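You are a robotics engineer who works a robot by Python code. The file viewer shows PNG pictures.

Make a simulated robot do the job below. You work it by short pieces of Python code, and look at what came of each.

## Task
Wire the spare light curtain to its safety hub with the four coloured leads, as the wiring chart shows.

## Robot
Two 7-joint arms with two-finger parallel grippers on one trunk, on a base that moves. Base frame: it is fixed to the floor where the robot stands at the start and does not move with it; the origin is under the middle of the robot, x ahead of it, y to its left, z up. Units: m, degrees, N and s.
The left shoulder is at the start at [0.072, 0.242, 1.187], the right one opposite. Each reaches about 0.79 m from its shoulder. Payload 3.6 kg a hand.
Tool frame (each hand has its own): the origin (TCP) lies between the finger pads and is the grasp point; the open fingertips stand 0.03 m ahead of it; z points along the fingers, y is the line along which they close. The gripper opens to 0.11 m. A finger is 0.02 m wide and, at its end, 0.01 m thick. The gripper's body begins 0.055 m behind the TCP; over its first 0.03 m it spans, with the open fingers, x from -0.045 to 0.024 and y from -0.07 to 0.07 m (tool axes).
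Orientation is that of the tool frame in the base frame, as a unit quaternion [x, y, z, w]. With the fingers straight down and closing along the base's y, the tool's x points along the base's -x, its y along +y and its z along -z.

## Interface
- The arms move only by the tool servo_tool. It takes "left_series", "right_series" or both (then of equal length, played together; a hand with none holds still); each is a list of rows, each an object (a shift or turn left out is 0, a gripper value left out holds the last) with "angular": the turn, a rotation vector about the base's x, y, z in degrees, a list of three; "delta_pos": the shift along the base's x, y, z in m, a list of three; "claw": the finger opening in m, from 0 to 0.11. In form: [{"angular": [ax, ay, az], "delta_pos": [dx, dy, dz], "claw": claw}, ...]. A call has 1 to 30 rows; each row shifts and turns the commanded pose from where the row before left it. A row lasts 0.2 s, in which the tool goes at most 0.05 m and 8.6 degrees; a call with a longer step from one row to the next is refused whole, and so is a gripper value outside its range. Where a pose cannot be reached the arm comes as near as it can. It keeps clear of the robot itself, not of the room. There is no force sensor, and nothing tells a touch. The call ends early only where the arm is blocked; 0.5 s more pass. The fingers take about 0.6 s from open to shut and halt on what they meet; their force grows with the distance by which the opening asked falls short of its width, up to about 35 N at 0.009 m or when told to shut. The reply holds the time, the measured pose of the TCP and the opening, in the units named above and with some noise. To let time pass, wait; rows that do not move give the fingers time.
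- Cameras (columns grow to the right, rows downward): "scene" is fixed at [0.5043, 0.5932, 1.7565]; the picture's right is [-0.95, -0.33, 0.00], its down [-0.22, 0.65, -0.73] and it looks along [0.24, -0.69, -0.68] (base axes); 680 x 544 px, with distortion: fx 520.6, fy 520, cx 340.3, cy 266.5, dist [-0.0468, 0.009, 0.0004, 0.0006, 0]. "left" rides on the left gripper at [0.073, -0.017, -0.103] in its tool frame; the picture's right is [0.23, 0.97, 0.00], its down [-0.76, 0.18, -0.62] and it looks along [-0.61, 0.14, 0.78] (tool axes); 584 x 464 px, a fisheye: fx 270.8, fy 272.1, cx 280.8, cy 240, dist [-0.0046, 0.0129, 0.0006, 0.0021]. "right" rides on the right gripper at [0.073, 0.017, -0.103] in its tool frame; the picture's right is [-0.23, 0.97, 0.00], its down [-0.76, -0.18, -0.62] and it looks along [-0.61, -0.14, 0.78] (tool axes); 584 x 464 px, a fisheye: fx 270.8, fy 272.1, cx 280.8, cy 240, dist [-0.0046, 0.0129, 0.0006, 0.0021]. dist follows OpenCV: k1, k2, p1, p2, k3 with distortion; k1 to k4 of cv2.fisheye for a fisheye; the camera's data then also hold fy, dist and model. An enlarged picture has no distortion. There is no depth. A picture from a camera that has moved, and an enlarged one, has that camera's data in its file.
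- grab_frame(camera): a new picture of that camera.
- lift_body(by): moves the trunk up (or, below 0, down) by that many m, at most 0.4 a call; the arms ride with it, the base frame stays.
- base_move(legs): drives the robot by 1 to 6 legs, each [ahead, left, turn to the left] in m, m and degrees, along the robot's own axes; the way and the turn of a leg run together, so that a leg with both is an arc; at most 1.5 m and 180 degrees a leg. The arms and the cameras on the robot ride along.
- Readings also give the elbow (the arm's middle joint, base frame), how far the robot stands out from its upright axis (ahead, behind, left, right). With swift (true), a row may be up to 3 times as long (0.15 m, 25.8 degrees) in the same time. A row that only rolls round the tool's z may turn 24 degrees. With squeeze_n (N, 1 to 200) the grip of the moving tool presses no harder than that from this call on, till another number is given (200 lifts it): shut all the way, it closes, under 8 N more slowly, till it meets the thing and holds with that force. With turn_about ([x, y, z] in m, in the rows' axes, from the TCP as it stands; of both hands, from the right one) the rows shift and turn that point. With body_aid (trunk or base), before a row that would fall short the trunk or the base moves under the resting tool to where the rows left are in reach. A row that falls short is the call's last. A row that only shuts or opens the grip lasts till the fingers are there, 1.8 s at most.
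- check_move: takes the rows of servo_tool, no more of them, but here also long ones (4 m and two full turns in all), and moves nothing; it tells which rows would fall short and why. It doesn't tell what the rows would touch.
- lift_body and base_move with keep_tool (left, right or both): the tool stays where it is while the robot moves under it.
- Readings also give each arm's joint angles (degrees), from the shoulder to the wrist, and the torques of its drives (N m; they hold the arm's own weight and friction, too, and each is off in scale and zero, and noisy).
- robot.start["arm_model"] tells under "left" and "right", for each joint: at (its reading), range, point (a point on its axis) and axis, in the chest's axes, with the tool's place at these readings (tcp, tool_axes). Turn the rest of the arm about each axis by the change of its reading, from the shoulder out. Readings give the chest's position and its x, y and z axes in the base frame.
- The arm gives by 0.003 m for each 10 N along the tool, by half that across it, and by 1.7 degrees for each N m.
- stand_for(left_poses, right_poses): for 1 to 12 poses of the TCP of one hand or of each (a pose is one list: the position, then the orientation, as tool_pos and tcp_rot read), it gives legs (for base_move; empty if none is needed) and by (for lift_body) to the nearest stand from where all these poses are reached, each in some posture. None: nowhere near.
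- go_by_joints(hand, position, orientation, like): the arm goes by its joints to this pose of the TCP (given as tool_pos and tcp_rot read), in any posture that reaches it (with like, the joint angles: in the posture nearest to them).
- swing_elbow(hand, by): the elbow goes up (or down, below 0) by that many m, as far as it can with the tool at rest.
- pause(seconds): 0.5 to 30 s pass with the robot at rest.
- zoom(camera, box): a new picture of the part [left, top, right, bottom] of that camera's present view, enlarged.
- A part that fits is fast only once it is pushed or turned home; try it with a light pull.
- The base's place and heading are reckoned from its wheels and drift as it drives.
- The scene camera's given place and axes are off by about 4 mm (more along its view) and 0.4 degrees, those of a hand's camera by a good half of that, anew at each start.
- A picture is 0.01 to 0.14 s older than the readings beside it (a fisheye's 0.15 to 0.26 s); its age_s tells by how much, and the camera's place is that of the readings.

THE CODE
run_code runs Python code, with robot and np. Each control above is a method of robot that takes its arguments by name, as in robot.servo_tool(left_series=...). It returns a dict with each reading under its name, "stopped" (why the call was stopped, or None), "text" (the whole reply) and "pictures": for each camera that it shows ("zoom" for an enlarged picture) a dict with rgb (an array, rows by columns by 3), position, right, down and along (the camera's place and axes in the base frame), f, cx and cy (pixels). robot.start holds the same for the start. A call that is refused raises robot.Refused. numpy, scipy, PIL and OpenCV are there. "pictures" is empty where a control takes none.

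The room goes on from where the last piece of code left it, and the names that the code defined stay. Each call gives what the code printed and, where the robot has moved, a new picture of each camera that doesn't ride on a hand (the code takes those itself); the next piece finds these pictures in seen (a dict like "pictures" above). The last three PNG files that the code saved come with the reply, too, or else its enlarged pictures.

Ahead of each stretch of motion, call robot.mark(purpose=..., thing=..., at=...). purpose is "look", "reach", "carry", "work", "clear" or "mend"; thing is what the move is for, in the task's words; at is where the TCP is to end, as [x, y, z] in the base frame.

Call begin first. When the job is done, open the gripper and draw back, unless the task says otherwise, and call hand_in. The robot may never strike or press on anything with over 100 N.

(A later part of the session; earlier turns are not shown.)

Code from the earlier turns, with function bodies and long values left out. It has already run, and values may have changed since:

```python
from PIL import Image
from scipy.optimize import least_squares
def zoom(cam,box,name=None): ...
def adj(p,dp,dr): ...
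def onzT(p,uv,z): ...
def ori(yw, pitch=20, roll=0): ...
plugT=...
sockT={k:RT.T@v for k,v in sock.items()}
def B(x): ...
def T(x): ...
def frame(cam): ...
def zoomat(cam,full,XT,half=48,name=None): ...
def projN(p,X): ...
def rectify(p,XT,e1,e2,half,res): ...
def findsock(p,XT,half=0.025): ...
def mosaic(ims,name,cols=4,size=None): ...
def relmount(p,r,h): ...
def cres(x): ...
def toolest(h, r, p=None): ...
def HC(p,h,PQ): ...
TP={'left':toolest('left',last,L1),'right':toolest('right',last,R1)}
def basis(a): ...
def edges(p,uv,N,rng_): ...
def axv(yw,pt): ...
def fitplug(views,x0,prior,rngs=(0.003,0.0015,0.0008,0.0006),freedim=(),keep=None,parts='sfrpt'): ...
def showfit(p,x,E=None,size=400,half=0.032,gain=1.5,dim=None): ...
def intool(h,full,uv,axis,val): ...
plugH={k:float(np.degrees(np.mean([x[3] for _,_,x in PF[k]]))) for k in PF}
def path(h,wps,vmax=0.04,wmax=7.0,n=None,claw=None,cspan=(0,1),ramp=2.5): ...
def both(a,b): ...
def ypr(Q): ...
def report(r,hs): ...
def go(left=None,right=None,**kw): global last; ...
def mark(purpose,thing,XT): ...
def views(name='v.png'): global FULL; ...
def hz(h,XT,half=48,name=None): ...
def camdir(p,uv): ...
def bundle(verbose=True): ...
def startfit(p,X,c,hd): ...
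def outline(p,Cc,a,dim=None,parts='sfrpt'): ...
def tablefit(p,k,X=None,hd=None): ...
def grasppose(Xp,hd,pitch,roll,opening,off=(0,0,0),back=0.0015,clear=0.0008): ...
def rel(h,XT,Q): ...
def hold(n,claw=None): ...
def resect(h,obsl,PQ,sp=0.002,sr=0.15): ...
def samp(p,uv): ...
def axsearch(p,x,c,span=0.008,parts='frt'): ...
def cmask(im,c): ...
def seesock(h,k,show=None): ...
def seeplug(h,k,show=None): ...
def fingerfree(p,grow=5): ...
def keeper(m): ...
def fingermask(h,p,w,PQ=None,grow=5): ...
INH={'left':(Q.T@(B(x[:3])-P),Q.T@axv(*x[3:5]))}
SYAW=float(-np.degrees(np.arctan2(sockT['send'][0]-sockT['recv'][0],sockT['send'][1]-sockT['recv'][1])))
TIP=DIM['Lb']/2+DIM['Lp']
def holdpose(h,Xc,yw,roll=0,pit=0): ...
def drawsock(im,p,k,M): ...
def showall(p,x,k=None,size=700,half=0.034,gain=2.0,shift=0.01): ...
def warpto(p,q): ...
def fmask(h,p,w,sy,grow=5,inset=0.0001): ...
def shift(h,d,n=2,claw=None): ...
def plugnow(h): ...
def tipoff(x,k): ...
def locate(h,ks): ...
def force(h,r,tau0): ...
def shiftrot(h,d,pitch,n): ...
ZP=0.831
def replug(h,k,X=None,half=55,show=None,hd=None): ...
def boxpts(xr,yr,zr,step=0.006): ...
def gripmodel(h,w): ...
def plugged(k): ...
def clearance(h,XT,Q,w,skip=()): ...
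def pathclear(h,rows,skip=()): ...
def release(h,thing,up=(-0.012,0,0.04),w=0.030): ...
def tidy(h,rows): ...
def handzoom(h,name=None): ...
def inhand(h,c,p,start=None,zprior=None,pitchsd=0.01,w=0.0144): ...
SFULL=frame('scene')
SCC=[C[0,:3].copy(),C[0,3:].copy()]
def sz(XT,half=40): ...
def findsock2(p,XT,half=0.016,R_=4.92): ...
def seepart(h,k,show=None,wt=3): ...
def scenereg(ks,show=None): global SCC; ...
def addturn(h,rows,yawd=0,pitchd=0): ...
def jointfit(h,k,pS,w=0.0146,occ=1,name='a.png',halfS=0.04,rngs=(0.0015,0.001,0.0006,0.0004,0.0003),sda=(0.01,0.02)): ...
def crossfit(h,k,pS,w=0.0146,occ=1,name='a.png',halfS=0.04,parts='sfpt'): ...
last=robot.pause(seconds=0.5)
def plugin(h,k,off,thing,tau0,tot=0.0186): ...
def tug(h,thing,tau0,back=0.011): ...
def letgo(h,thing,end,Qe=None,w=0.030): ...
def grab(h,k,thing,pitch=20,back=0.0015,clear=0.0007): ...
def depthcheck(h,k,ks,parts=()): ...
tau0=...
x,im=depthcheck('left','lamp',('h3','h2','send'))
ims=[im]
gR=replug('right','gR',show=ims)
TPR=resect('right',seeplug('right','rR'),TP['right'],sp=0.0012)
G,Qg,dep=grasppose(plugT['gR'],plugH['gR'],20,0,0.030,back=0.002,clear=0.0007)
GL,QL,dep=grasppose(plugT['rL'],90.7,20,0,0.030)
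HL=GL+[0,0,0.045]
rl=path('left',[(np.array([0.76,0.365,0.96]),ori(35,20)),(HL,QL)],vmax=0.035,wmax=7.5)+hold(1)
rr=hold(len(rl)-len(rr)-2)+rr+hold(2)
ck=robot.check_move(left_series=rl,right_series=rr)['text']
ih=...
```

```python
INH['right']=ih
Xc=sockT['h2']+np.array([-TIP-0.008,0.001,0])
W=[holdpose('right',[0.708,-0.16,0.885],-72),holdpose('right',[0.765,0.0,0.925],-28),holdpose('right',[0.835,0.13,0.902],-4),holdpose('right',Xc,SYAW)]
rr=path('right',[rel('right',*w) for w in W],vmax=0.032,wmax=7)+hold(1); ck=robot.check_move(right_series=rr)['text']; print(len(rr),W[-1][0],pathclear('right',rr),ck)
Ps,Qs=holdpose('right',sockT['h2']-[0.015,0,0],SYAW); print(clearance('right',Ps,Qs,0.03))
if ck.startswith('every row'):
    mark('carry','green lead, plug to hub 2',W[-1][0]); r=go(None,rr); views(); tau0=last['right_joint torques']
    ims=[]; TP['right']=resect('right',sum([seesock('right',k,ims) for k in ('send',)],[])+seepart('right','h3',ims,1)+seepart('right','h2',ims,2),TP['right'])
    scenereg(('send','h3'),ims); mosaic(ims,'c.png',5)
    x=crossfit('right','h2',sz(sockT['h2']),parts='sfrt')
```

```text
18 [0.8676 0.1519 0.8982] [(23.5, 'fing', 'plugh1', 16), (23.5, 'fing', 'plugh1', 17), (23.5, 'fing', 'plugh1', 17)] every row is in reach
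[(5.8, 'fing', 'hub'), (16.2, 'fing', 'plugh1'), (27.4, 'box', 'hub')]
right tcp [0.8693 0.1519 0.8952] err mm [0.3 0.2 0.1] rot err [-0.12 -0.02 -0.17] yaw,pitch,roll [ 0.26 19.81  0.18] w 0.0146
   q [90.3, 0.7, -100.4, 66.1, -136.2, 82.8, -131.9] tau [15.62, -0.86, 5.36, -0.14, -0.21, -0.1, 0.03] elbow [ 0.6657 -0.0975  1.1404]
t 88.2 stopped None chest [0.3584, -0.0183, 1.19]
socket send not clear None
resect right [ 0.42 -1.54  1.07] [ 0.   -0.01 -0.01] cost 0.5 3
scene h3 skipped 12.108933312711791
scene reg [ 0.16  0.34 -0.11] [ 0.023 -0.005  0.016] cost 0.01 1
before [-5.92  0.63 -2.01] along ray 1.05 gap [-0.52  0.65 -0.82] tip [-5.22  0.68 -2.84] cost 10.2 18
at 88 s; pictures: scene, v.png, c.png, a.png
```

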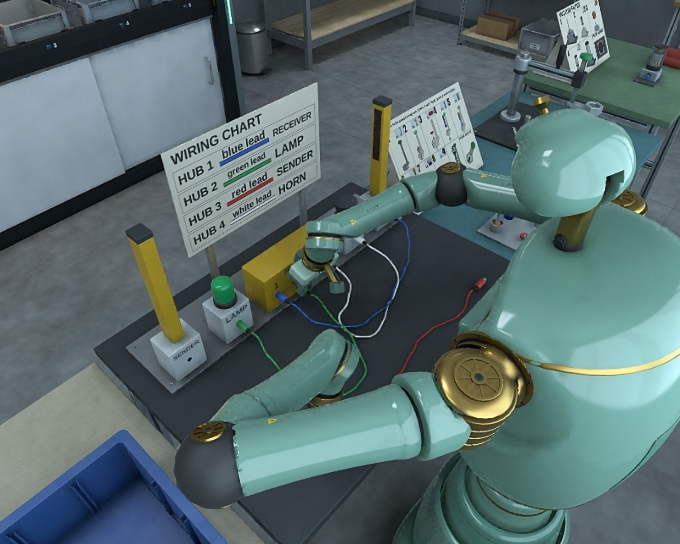

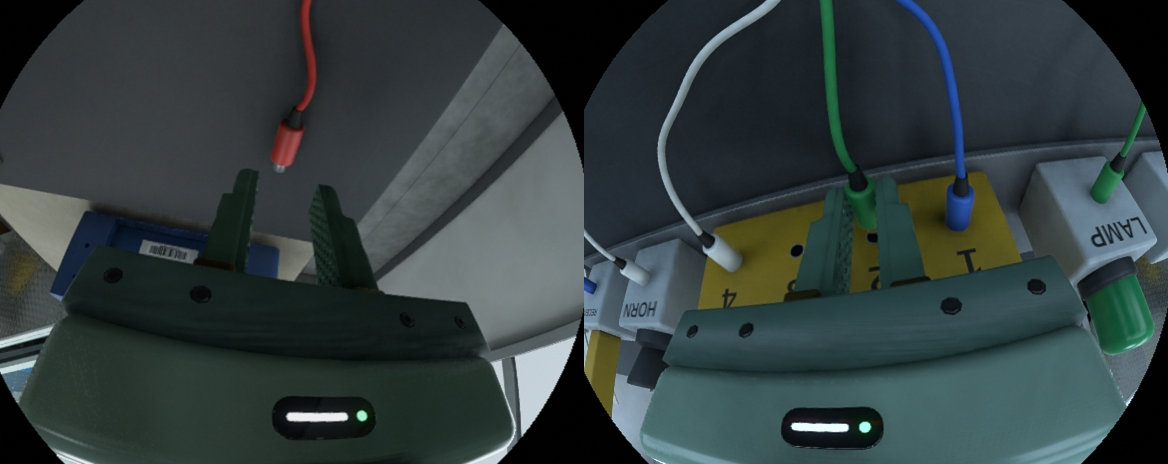

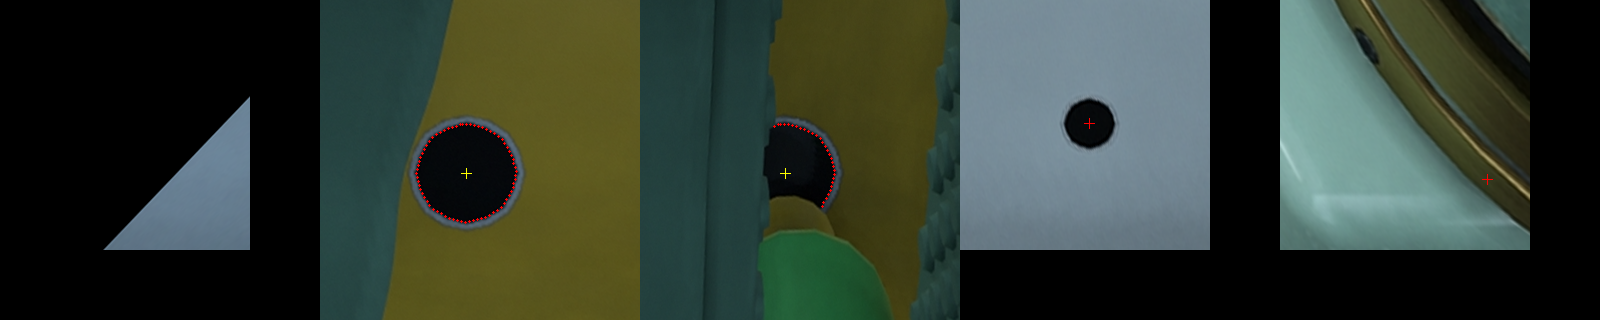

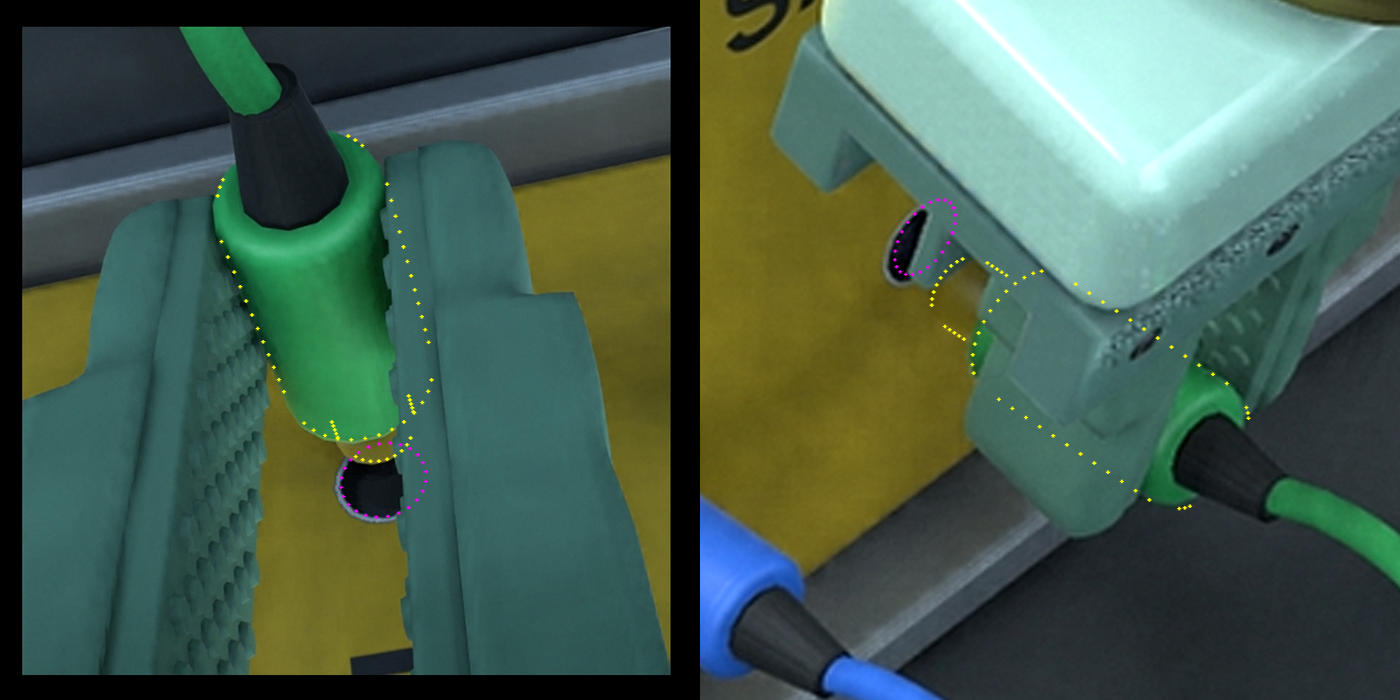

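```python
def seated(k): return sockT[k]+np.array([-(TIP-0.011),0,0])
def fitseated(p,k,show=None):
    x0=np.r_[seated(k),0,0]
    x,E,s=fitplug([p],x0,[0.002,0.002,0.002,0.01,0.01],rngs=(0.002,0.001,0.0006,0.0004),parts='sfr')
    if show is not None: show.append(showall(p,x,None,size=300,half=0.028,gain=1.4,shift=0))
    return x,s
def seeseated(h,k,show=None):
    p=hz(h,seated(k),50); x,s=fitseated(p,k,show); return [(seated(k),camdir(p,projN(p,B(x[:3]))))]
def scenereg2(ks,ps,show=None):
    global SCC
    ob=[]
    for k in ks:
        p=sz(sockT[k]); uv,dia,im=findsock(p,sockT[k])
        if uv is not None and 9.2<dia<10.5: ob.append((sockT[k],camdir(p,uv)))
    for k in ps:
        p=sz(seated(k)); x,s=fitseated(p,k,show); ob.append((seated(k),camdir(p,projN(p,B(x[:3])))))
    c0=np.r_[SCC[0],SCC[1]]
    def f(x):
        q=adj(SFULL,x[:3],x[3:]); A=np.array([q['right'],q['down'],q['along']]); r=[]
        for X,d in ob:
            c=A@(B(X)-q['position']); r+=list((c-d*np.linalg.norm(c))/0.0002)
        return np.r_[r,(x[:3]-c0[:3])/0.005,(x[3:]-c0[3:])/np.radians(0.3)]
    s=least_squares(f,c0,x_scale=1e-3,loss='soft_l1'); SCC=[s.x[:3],s.x[3:]]; print('scene reg cost',round(s.cost,2),np.round(s.fun[:-6].reshape(-1,3)*0.2,2))
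ims=[]; scenereg2(('send',),('h1','lamp','horn'),ims)
views(None)
TP['right']=resect('right',seepart('right','h3',None,2)+seepart('right','h2',None,3)+sum([seeseated('right',k,ims) for k in ('h1','h4','lamp')],[]),TP['right'])
mosaic(ims,'c.png',3)
x=crossfit('right','h2',sz(sockT['h2']),parts='sfrt')
```

```text
scene reg cost 2.32 [[-0.21  0.07 -0.07]
 [ 0.17  0.04  0.02]
 [ 0.13 -0.16  0.04]
 [-0.1   0.01  0.  ]]
resect right [ 0.44 -1.53  1.07] [-0.    0.   -0.07] cost 1.3 8
before [-5.91  0.59 -2.01] along ray 0.05 gap [-0.1   0.13 -0.16] tip [-5.9   0.62 -2.08] cost 7.6 18
at 88 s; pictures: c.png, a.png
```

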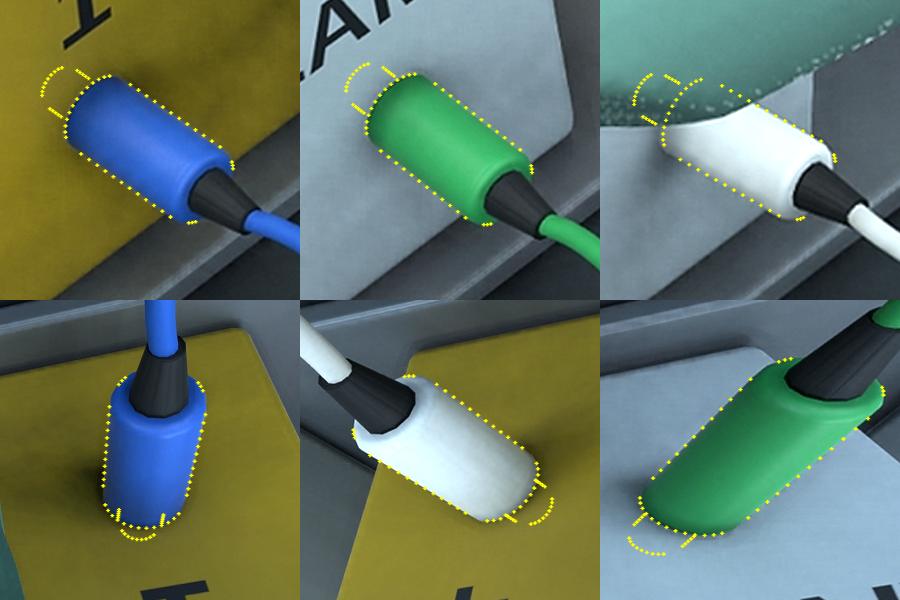

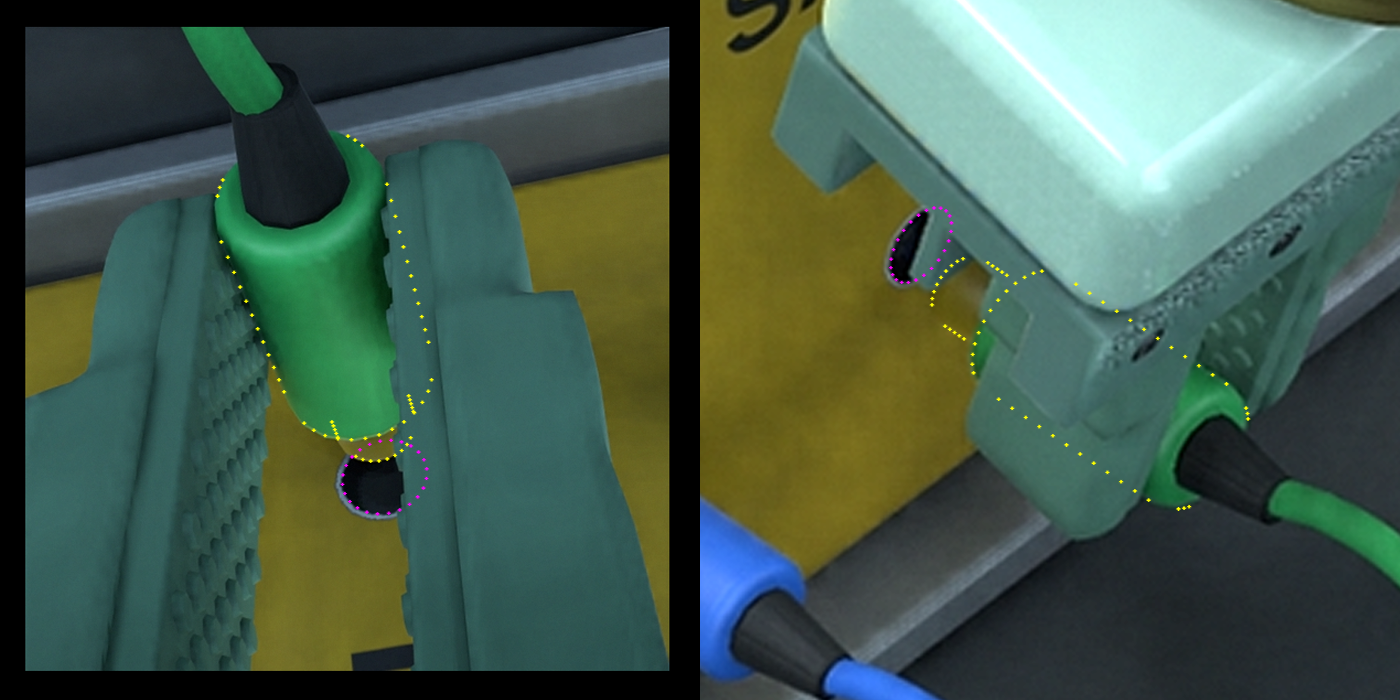

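```python
ok=plugin('right','h2',np.array([-0.0059,0.0006,-0.0020]),'green lead, plug into hub 2',tau0,tot=0.0192)
def depthcheck2(h,k,ks,ps,parts=()):
    views(None); TP[h]=resect(h,sum([seesock(h,k_) for k_ in ks],[])+sum([seepart(h,k_,None,1) for k_ in parts],[])+sum([seeseated(h,k_) for k_ in ps],[]),TP[h])
    x=plugnow(h); print('tip',np.round(tipoff(x,k)*1000,2),np.round(np.degrees(x[3:]),2)); return x,showall(handzoom(h),x,k,gain=1.3,size=500)
x,im=depthcheck2('right','h2',(),('h1','h4','lamp'),('h3',)); Image.fromarray(im).save('a.png')
```

```text
right tcp [0.8785 0.1522 0.8974] err mm [-1.9  1.1  0.3] rot err [-0.26  0.3  -0.42] yaw,pitch,roll [ 0.01 19.49  0.04] w 0.0146
   q [90.4, -0.6, -100.1, 62.2, -134.6, 82.5, -134.6] tau [17.12, -1.1, 5.7, -0.97, -1.03, -1.11, -0.03] elbow [ 0.6673 -0.0869  1.1391]
t 89.5 stopped None chest [0.3583, -0.0175, 1.191]
entry force [ 5.7  2.6 -0.8]
right tcp [0.8867 0.1525 0.8977] err mm [-7.1  1.4  0.7] rot err [-0.33  1.25 -0.41] yaw,pitch,roll [ 0.02 19.14 -0.03] w 0.0146
   q [90.1, -2.1, -99.8, 57.9, -133.2, 81.9, -137.3] tau [20.5, 0.96, 5.89, -3.61, -3.04, -3.27, -0.03] elbow [ 0.6643 -0.0772  1.1397]
t 90.7 stopped None chest [0.356, -0.0182, 1.1904]
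seat force [19.7  5.8 -3.2]
resect right [-0.17 -1.7   1.29] [-0.04  0.   -0.05] cost 1.4 4
tip [10.66 -0.    0.4 ] [-0.38 -0.85]
at 91 s; pictures: scene, a.png
```

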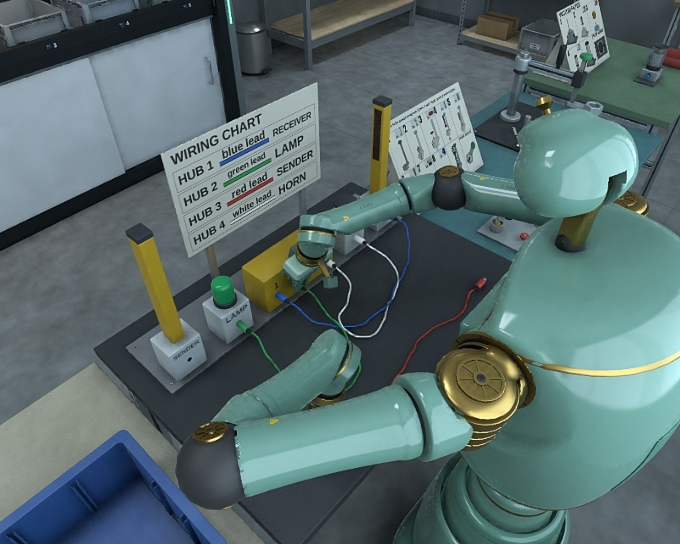

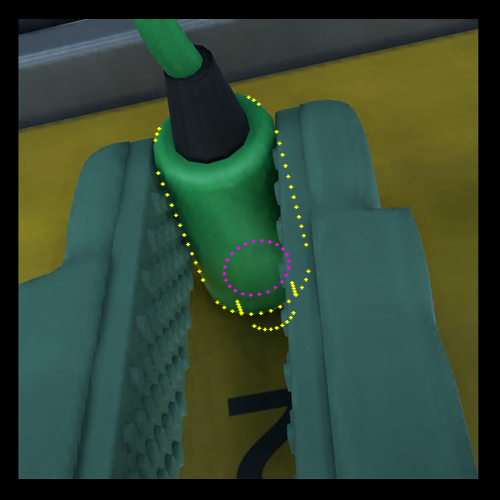

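```python
tug('right','green lead, light pull at hub 2',tau0,back=0.0115)
x,im=depthcheck2('right','h2',(),('h1','h4','lamp'),('h3',)); Image.fromarray(im).save('a.png')
zoom('scene',[280,250,510,430],'b.png')
p=sz(plugT['rR']); x_,s=tablefit(p,'rR'); print(onzT(p,projN(p,B(x_[:3])),ZP),np.degrees(x_[3]))
```

```text
right tcp [0.8849 0.1527 0.8962] err mm [ 2.3  1.6 -0.9] rot err [-0.12 -0.5  -0.3 ] yaw,pitch,roll [ 0.13 20.29  0.18] w 0.0146
   q [90.3, -0.8, -100.3, 61.4, -134.8, 81.3, -134.5] tau [14.95, -2.31, 5.3, 0.54, 0.36, 0.21, 0.0] elbow [ 0.6625 -0.0869  1.1399]
t 91.8 stopped None chest [0.3599, -0.0178, 1.1907]
pull force [-2.9  0.4  0. ]
resect right [ 1.88 -1.99  1.13] [ 0.21 -0.04  0.12] cost 11.4 4
tip [11.6   0.27 -0.36] [-0.04  0.35]
[ 0.5887 -0.1834  0.831 ] -89.64096869689851
at 92 s; pictures: scene, a.png, b.png
```

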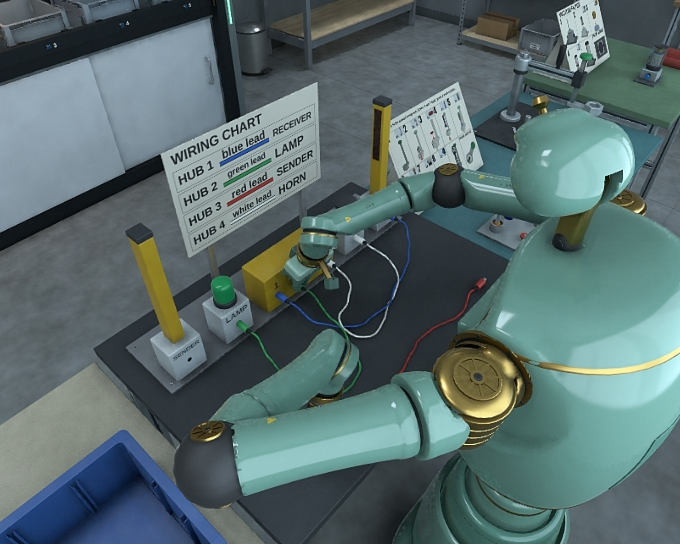

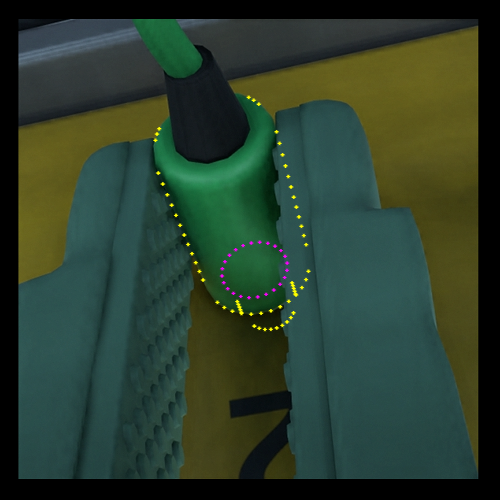

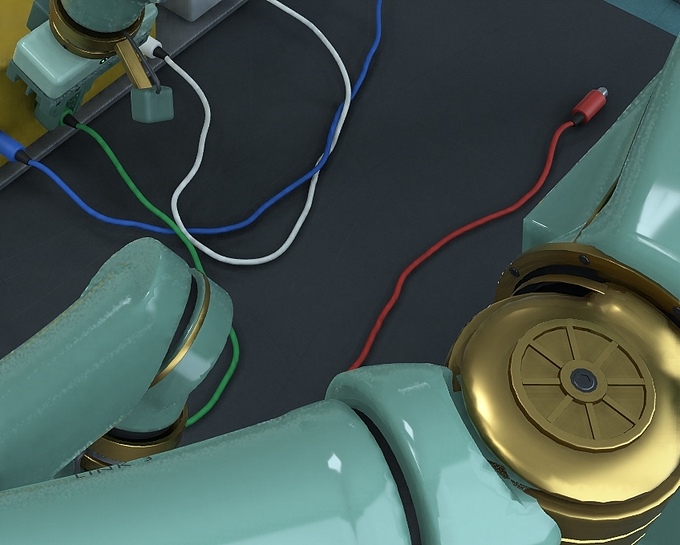

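```python
plugged('h2')
release('right','green lead, plug in hub 2',up=(-0.016,0.0,0.04)); TP['right']=toolest('right',last)
GR,QR,dep=grasppose(plugT['rR'],-90,20,0,0.030); HR=GR+[0,0,0.04]
rr=path('right',[(np.array([0.76,0.03,0.975]),ori(-28,20)),(HR,QR)],vmax=0.038,wmax=7.5)+hold(1)
ck=robot.check_move(right_series=rr)['text']; print(len(rr),pathclear('right',rr),ck)
if ck.startswith('every row'):
    mark('reach','red lead, plug for hub 3',HR); r=go(None,rr); views()
    ims=[]; rR=replug('right','rR',show=ims); rL=replug('left','rL',show=ims); mosaic(ims,'a.png',2)
```

```text
right tcp [0.8682 0.1528 0.9375] err mm [1.7 1.7 0.4] rot err [ 0.09  0.14 -0.24] yaw,pitch,roll [ 0.19 19.65  0.39] w 0.0308
   q [94.9, 1.9, -98.6, 69.6, -134.8, 87.6, -133.5] tau [15.32, -0.64, 5.44, -0.74, -0.23, -0.12, -0.03] elbow [ 0.6728 -0.1013  1.1609]
t 93.4 stopped None chest [0.3583, -0.0188, 1.1893]
17 [(26.1, 'fing', 'hub', 0), (27.9, 'fing', 'plugh2', 0), (32.5, 'fing', 'plugh2', 1)] every row is in reach
right tcp [ 0.5901 -0.1699  0.8957] err mm [1.8 2.5 0.3] rot err [0.13 0.08 0.02] yaw,pitch,roll [-89.98  19.87  -0.08] w 0.0308
   q [87.7, 61.0, -107.3, 140.3, -157.5, 120.2, -48.0] tau [8.25, 0.57, 4.07, 1.25, -0.03, 0.27, -0.01] elbow [ 0.5281 -0.3777  1.1482]
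t 97.1 stopped None chest [0.3577, -0.0191, 1.1907]
rR fit [ 0.5914 -0.1807  0.8307] on table [ 0.5915 -0.1804  0.831 ] moved [3.2 2.4 0. ] heading -89.6 cost 2.6
rL fit [0.585  0.4446 0.8312] on table [0.585  0.4447 0.831 ] moved [-0.  -1.9  0. ] heading 90.2 cost 3.1
at 97 s; pictures: scene, v.png, a.png
```

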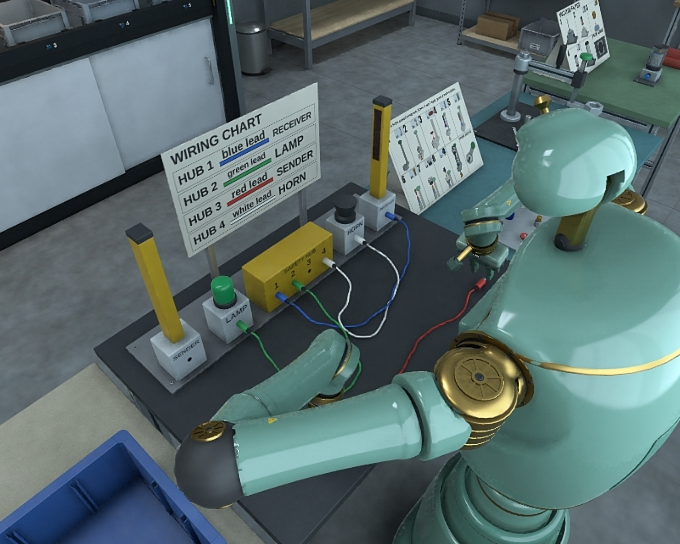

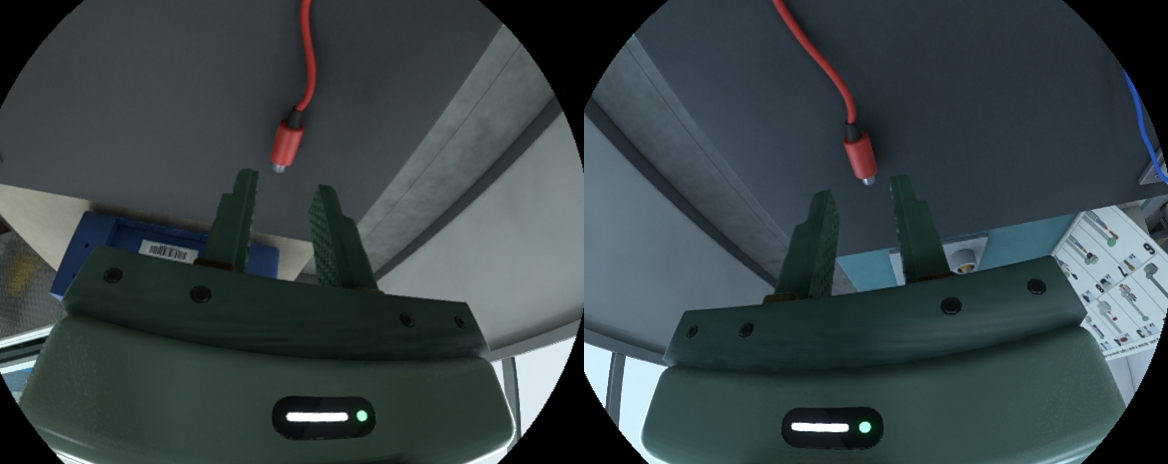

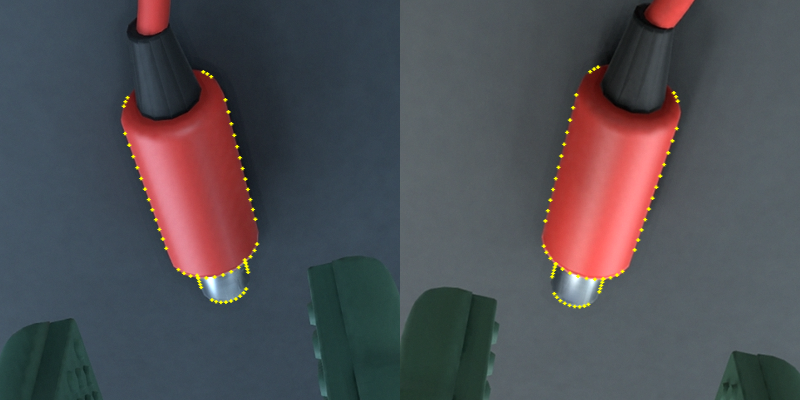

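```python
plugT['rR'],plugH['rR']=np.array([0.5914,-0.1813,0.8299]),rR[1]
grab('right','rR','red lead, plug for hub 3',back=0.002); views()
pA=handzoom('right'); x,ih=inhand('right','r',pA,zprior=0.002,w=last['right_gripper_width']); Image.fromarray(showall(pA,x,gain=1.6)).save('a.png')
INH['right']=ih
Xc=sockT['h3']+np.array([-TIP-0.008,0.001,0])
W=[holdpose('right',[0.60,-0.16,0.885],-78),holdpose('right',[0.715,-0.02,0.93],-30),holdpose('right',[0.83,0.085,0.905],-3),holdpose('right',Xc,SYAW)]
rr=path('right',[rel('right',*w) for w in W],vmax=0.032,wmax=7)+hold(1); ck=robot.check_move(right_series=rr)['text']; print(len(rr),W[-1][0],pathclear('right',rr),ck)
Ps,Qs=holdpose('right',sockT['h3']-[0.015,0,0],SYAW); print(clearance('right',Ps,Qs,0.03))
```

```text
[(221.9, 'rail', 'plugrecv', 4), (222.2, 'rail', 'plugrecv', 4), (222.5, 'rail', 'plugrecv', 3)] 0.0259
right tcp [ 0.5899 -0.1705  0.8543] err mm [1.  1.8 0.9] rot err [0.18 0.34 0.19] yaw,pitch,roll [-89.43  19.96  -0.24] w 0.0144
   q [81.8, 59.1, -109.5, 135.8, -161.6, 114.7, -45.5] tau [8.02, 1.31, 3.94, 1.87, -0.06, 0.18, -0.01] elbow [ 0.5321 -0.3718  1.1273]
t 99.2 stopped None chest [0.3577, -0.0191, 1.1907]
in hand [-0.0004  0.0003  0.0249] [-0.9426  0.0019  0.3338] z 0.8314 cost 10.9 29
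19 [0.8693 0.098  0.8963] [(22.7, 'fing', 'plugh2', 17), (22.7, 'fing', 'plugh2', 18), (22.7, 'fing', 'plugh2', 18)] every row is in reach
[(4.3, 'fing', 'hub'), (15.2, 'fing', 'plugh4'), (15.6, 'fing', 'plugh2')]
at 99 s; pictures: scene, v.png, a.png
```

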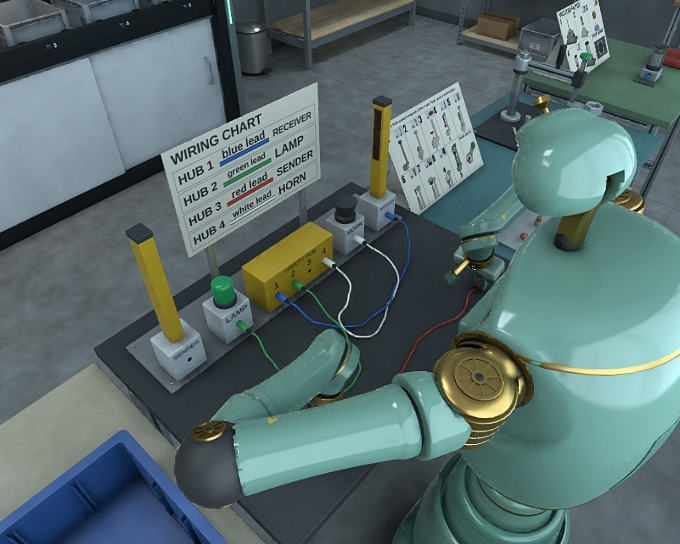

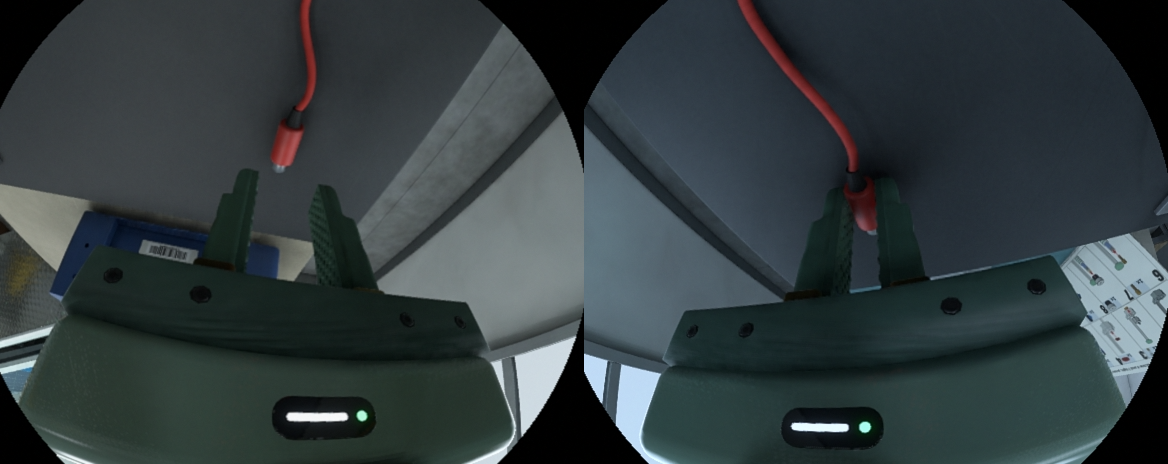

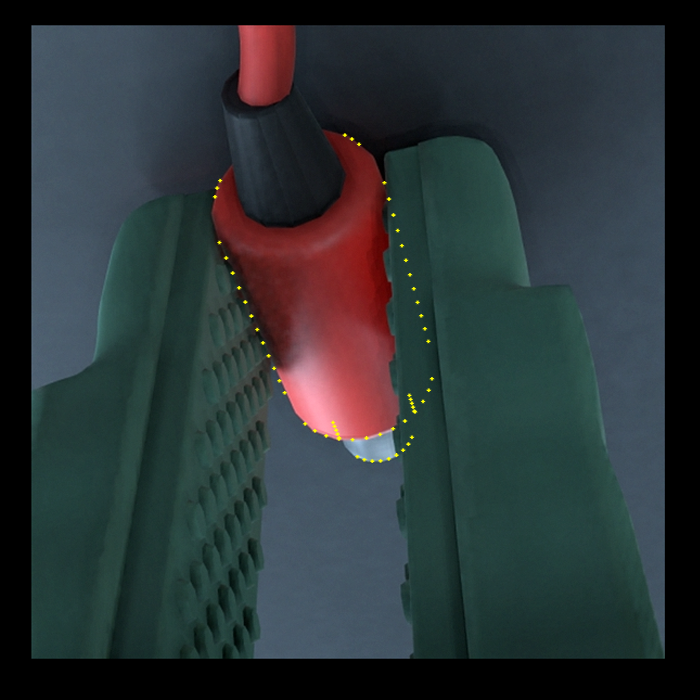

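```python
mark('carry','red lead, plug to hub 3',W[-1][0]); r=go(None,rr); views(); tau0=last['right_joint torques']
ims=[]; TP['right']=resect('right',seepart('right','h3',ims,3)+sum([seeseated('right',k,ims) for k in ('h1','h2','horn')],[]),TP['right'])
scenereg2(('send',),('h1','lamp','h2'),ims); mosaic(ims,'c.png',4)
x=crossfit('right','h3',sz(sockT['h3']),parts='sfrt')
```

```text
right tcp [0.8678 0.0971 0.8938] err mm [ 0.4  0.5 -1.3] rot err [ 0.01 -0.01  0.18] yaw,pitch,roll [-0.19 19.68  0.35] w 0.0144
   q [91.8, 10.7, -101.5, 76.6, -136.3, 81.9, -130.2] tau [14.9, -0.94, 5.52, -0.33, -0.22, -0.14, 0.06] elbow [ 0.6658 -0.1517  1.1427]
t 103.6 stopped None chest [0.3593, -0.0184, 1.1884]
resect right [ 0.5  -1.24  1.31] [-0.1  -0.01  0.02] cost 0.8 6
scene reg cost 0.59 [[-0.05  0.06 -0.03]
 [-0.01  0.03 -0.  ]
 [ 0.09 -0.16  0.04]
 [-0.02  0.03 -0.  ]]
before [-9.23 -0.68 -0.29] along ray -0.34 gap [-0.05  0.06 -0.09] tip [-9.51 -0.62 -0.11] cost 5.0 16
at 104 s; pictures: scene, v.png, c.png, a.png
```

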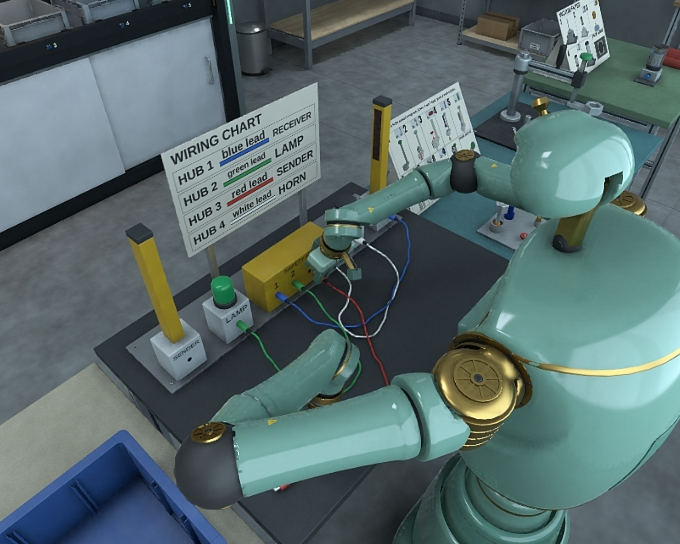

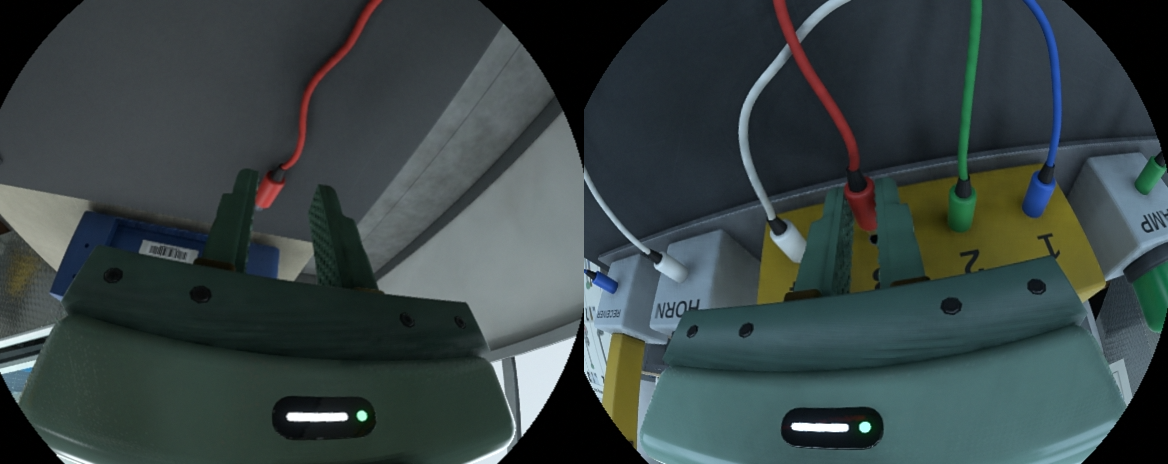

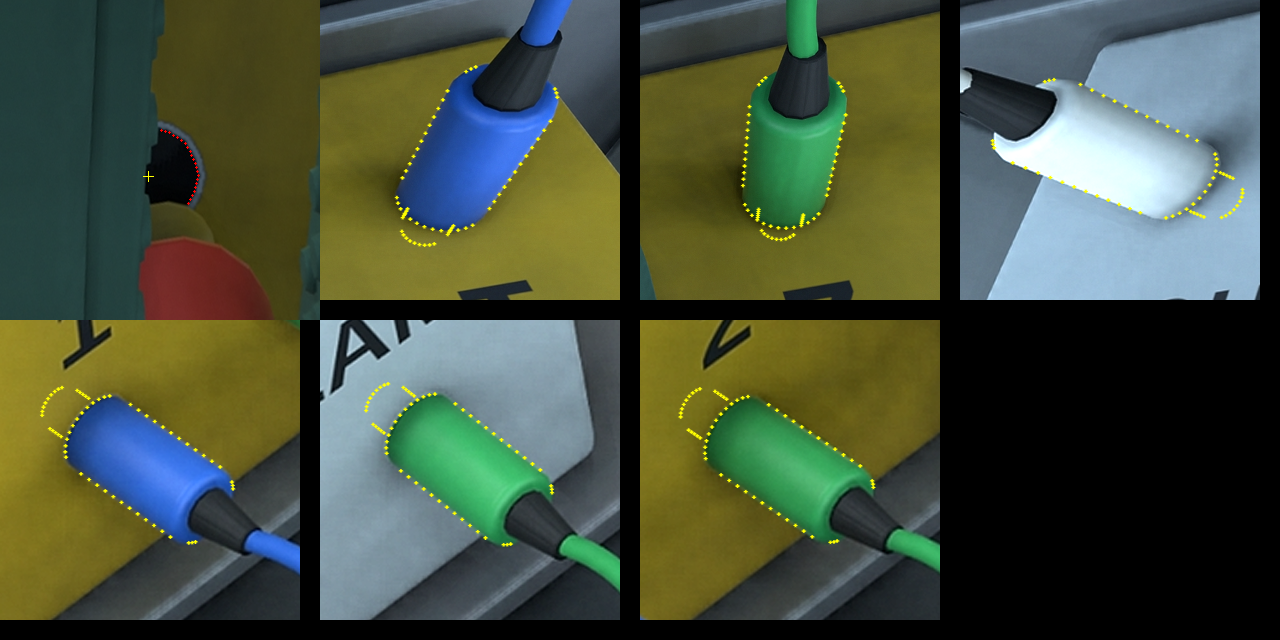

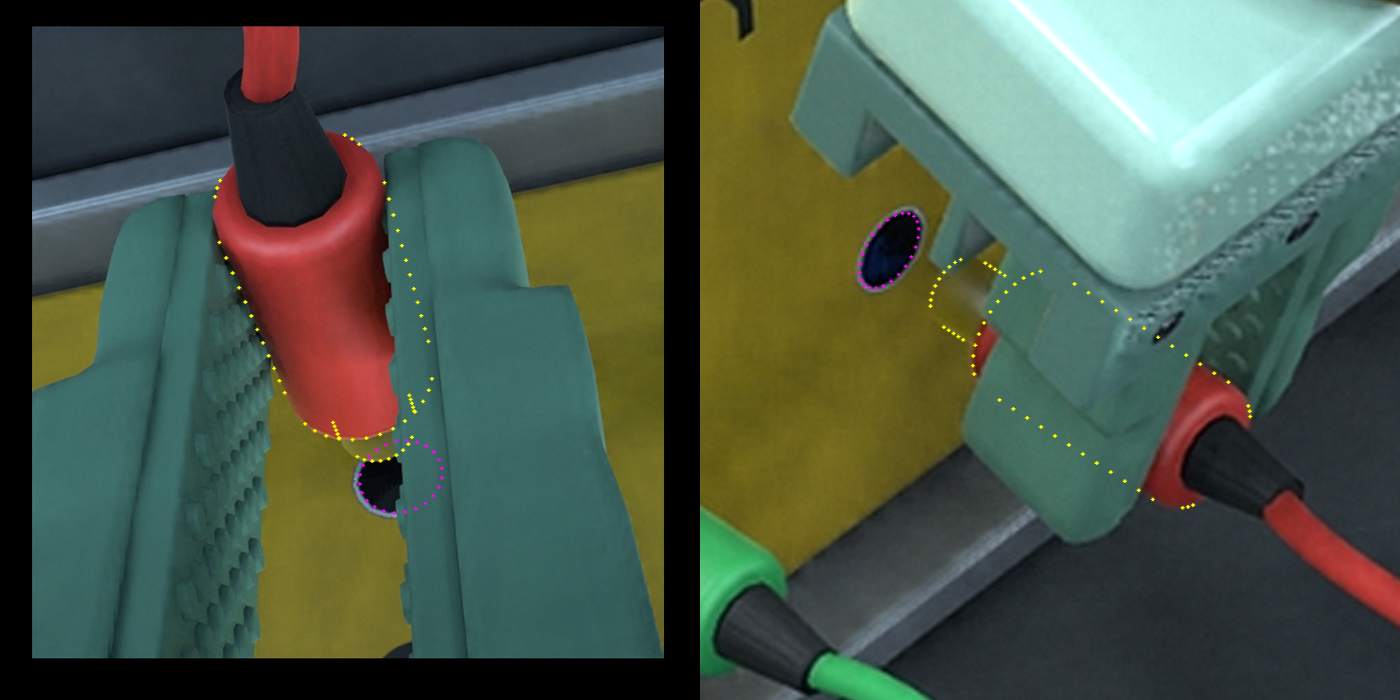

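```python
ok=plugin('right','h3',np.array([-0.0094,-0.00065,-0.0002]),'red lead, plug into hub 3',tau0,tot=0.0192)
x,im=depthcheck2('right','h3',(),('h1','h2','horn')); Image.fromarray(im).save('a.png')
```

```text
right tcp [0.8803 0.0974 0.8954] err mm [-2.   0.1  0.1] rot err [-0.09  0.32 -0.29] yaw,pitch,roll [-0.66 19.36  0.24] w 0.0144
   q [91.7, 8.9, -101.1, 71.6, -134.3, 81.2, -133.3] tau [17.4, 0.2, 5.94, -1.05, -1.07, -0.9, 0.03] elbow [ 0.6678 -0.138   1.144 ]
t 105.1 stopped None chest [0.3588, -0.0184, 1.1884]
entry force [4.7 0.9 1.1]
right tcp [0.8875 0.0984 0.8948] err mm [-8.2  1.2 -0.4] rot err [-0.27  1.13 -0.19] yaw,pitch,roll [-0.56 19.14  0.06] w 0.0144
   q [91.5, 7.7, -101.0, 68.3, -133.2, 80.7, -135.3] tau [22.01, 2.04, 7.16, -3.93, -3.43, -3.13, 0.05] elbow [ 0.6672 -0.1341  1.1443]
t 106.4 stopped None chest [0.3575, -0.0172, 1.1878]
seat force [19.4  3.7  0.8]
resect right [ 1.48 -1.3   0.75] [ 0.34  0.03 -0.05] cost 4.7 3
tip [11.3   0.28 -0.97] [-0.54 -0.43]
at 106 s; pictures: scene, a.png
```

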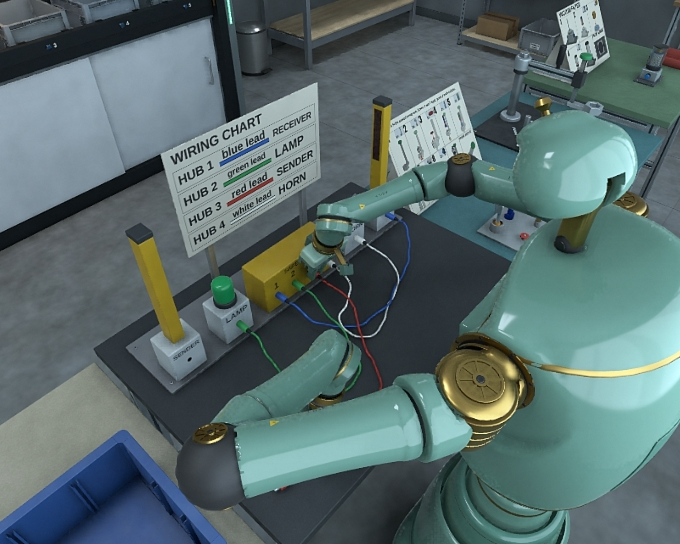

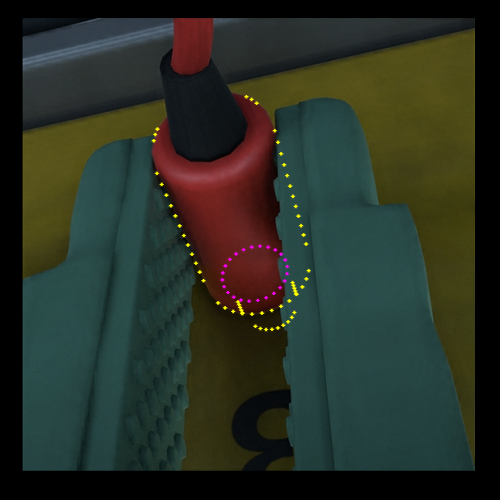

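```python
views(None); ims=[]
TP['right']=resect('right',sum([seeseated('right',k,ims) for k in ('h1','h2','horn')],[]),TP['right'])
scenereg2(('send',),('h1','lamp','h2')); mosaic(ims,'c.png',4)
x=crossfit('right','h3',sz(sockT['h3']),parts='sfr')
```

```text
resect right [ 1.64 -1.24  0.61] [ 0.37  0.04 -0.03] cost 5.2 3
scene reg cost 0.49 [[-0.04  0.06 -0.02]
 [-0.02  0.03 -0.  ]
 [ 0.09 -0.15  0.03]
 [-0.02  0.03 -0.  ]]
before [11.47  0.36 -1.12] along ray -1.74 gap [ 0.44 -0.46  0.67] tip [10.2   0.44  0.09] cost 0.5 10
at 106 s; pictures: c.png, a.png
```

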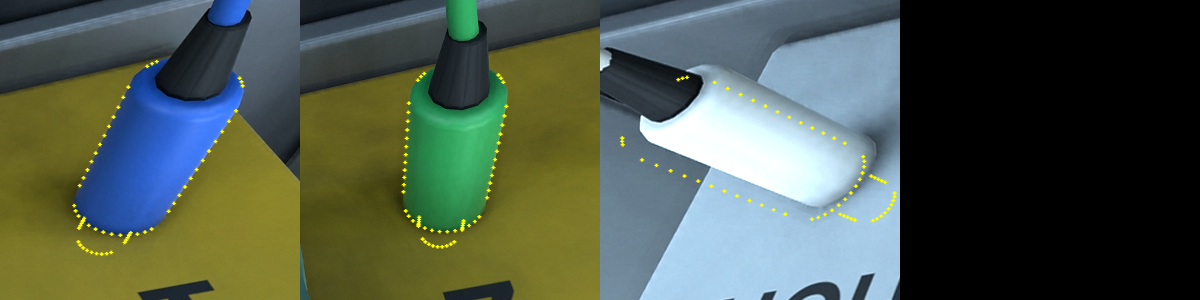

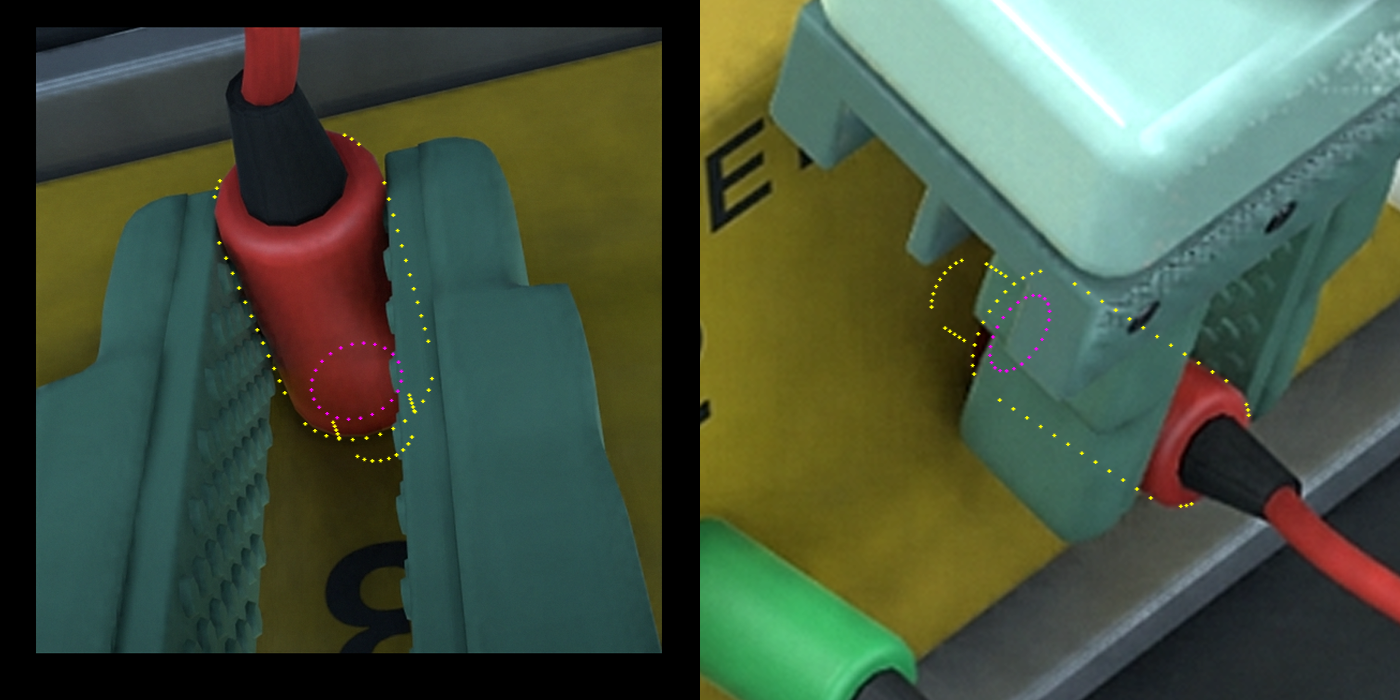

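```python
views(None); raw=TP['right']; ims=[]
ol=sum([seeseated('right',k) for k in ('h1','h2')],[]); TP['right']=resect('right',ol,raw)
ol+=seeseated('right','horn',ims); TP['right']=resect('right',ol,raw); mosaic(ims,'c.png',1)
x=crossfit('right','h3',sz(sockT['h3']),parts='sfr')
```

```text
resect right [ 0.92 -1.54  1.89] [-0.01 -0.    0.01] cost 0.9 2
resect right [ 0.81 -1.6   2.13] [-0.07 -0.    0.03] cost 1.1 3
before [10.65 -0.14  0.42] along ray 0.26 gap [-0.02  0.02 -0.03] tip [10.85 -0.17  0.26] cost 0.4 10
at 106 s; pictures: c.png, a.png
```

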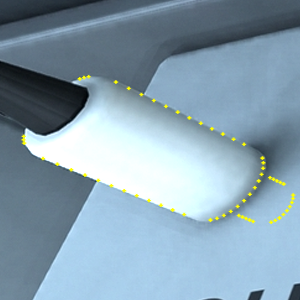

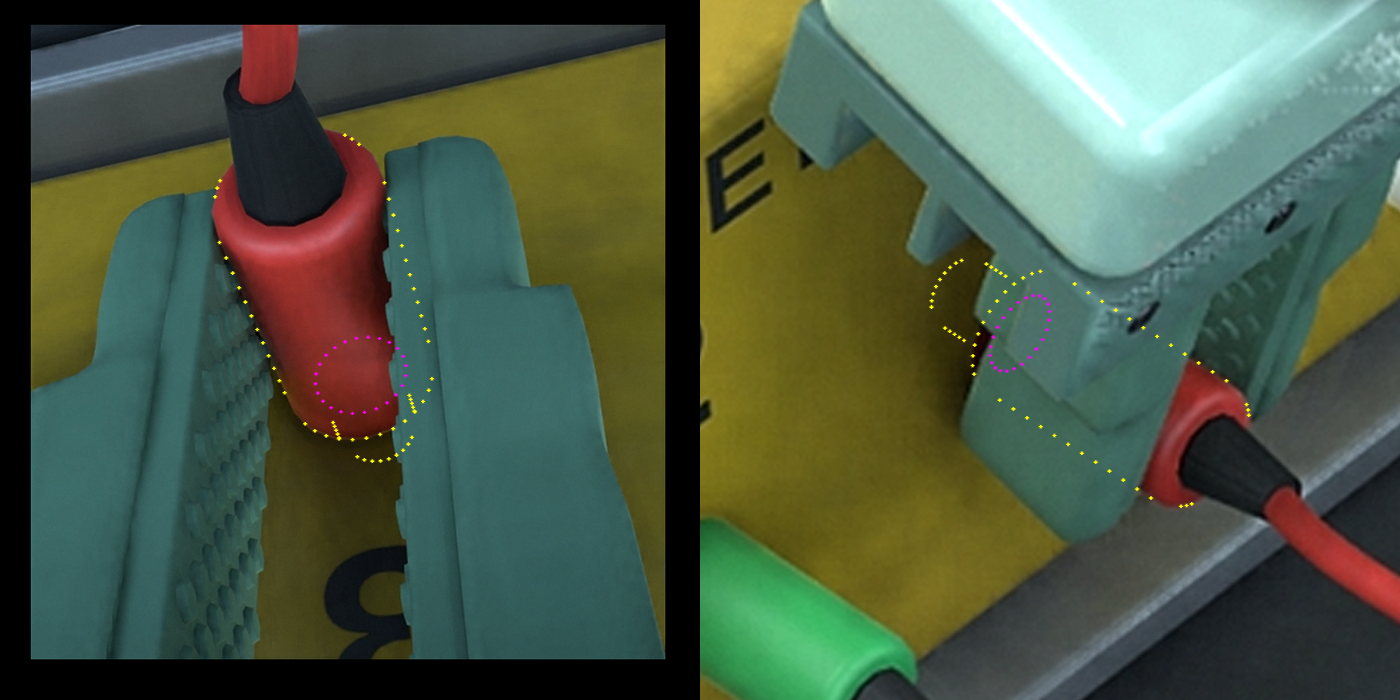

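```python
tug('right','red lead, light pull at hub 3',tau0,back=0.0120)
x,im=depthcheck2('right','h3',(),('h1','h2')); ims=[im]
p=HC(FULL['left'],'left',TP['left']); X=onzT(p,(268,190),ZP); print(X)
rL=replug('left','rL',X=X,show=ims,hd=85); mosaic(ims,'a.png',2); views()
```

```text
right tcp [0.8873 0.0982 0.8945] err mm [ 3.3  1.  -0.8] rot err [-0.06 -0.02 -0.06] yaw,pitch,roll [-0.43 19.7   0.27] w 0.0144
   q [91.7, 8.6, -101.2, 70.4, -134.0, 80.5, -133.8] tau [15.24, -0.47, 5.47, 0.02, 0.2, 0.17, -0.02] elbow [ 0.6687 -0.1386  1.1433]
t 107.5 stopped None chest [0.3605, -0.0178, 1.1898]
pull force [-2.6 -0.6  1.2]
resect right [ 0.71 -1.52  1.52] [-0.01 -0.    0.02] cost 0.7 2
tip [10.89 -0.02  0.17] [-0.39  0.23]
[0.5884 0.4951 0.831 ]
rL fit [0.5874 0.4945 0.8304] on table [0.5874 0.4939 0.831 ] moved [ 2.4 47.3  0. ] heading 78.9 cost 11.1
at 108 s; pictures: scene, a.png, v.png
```

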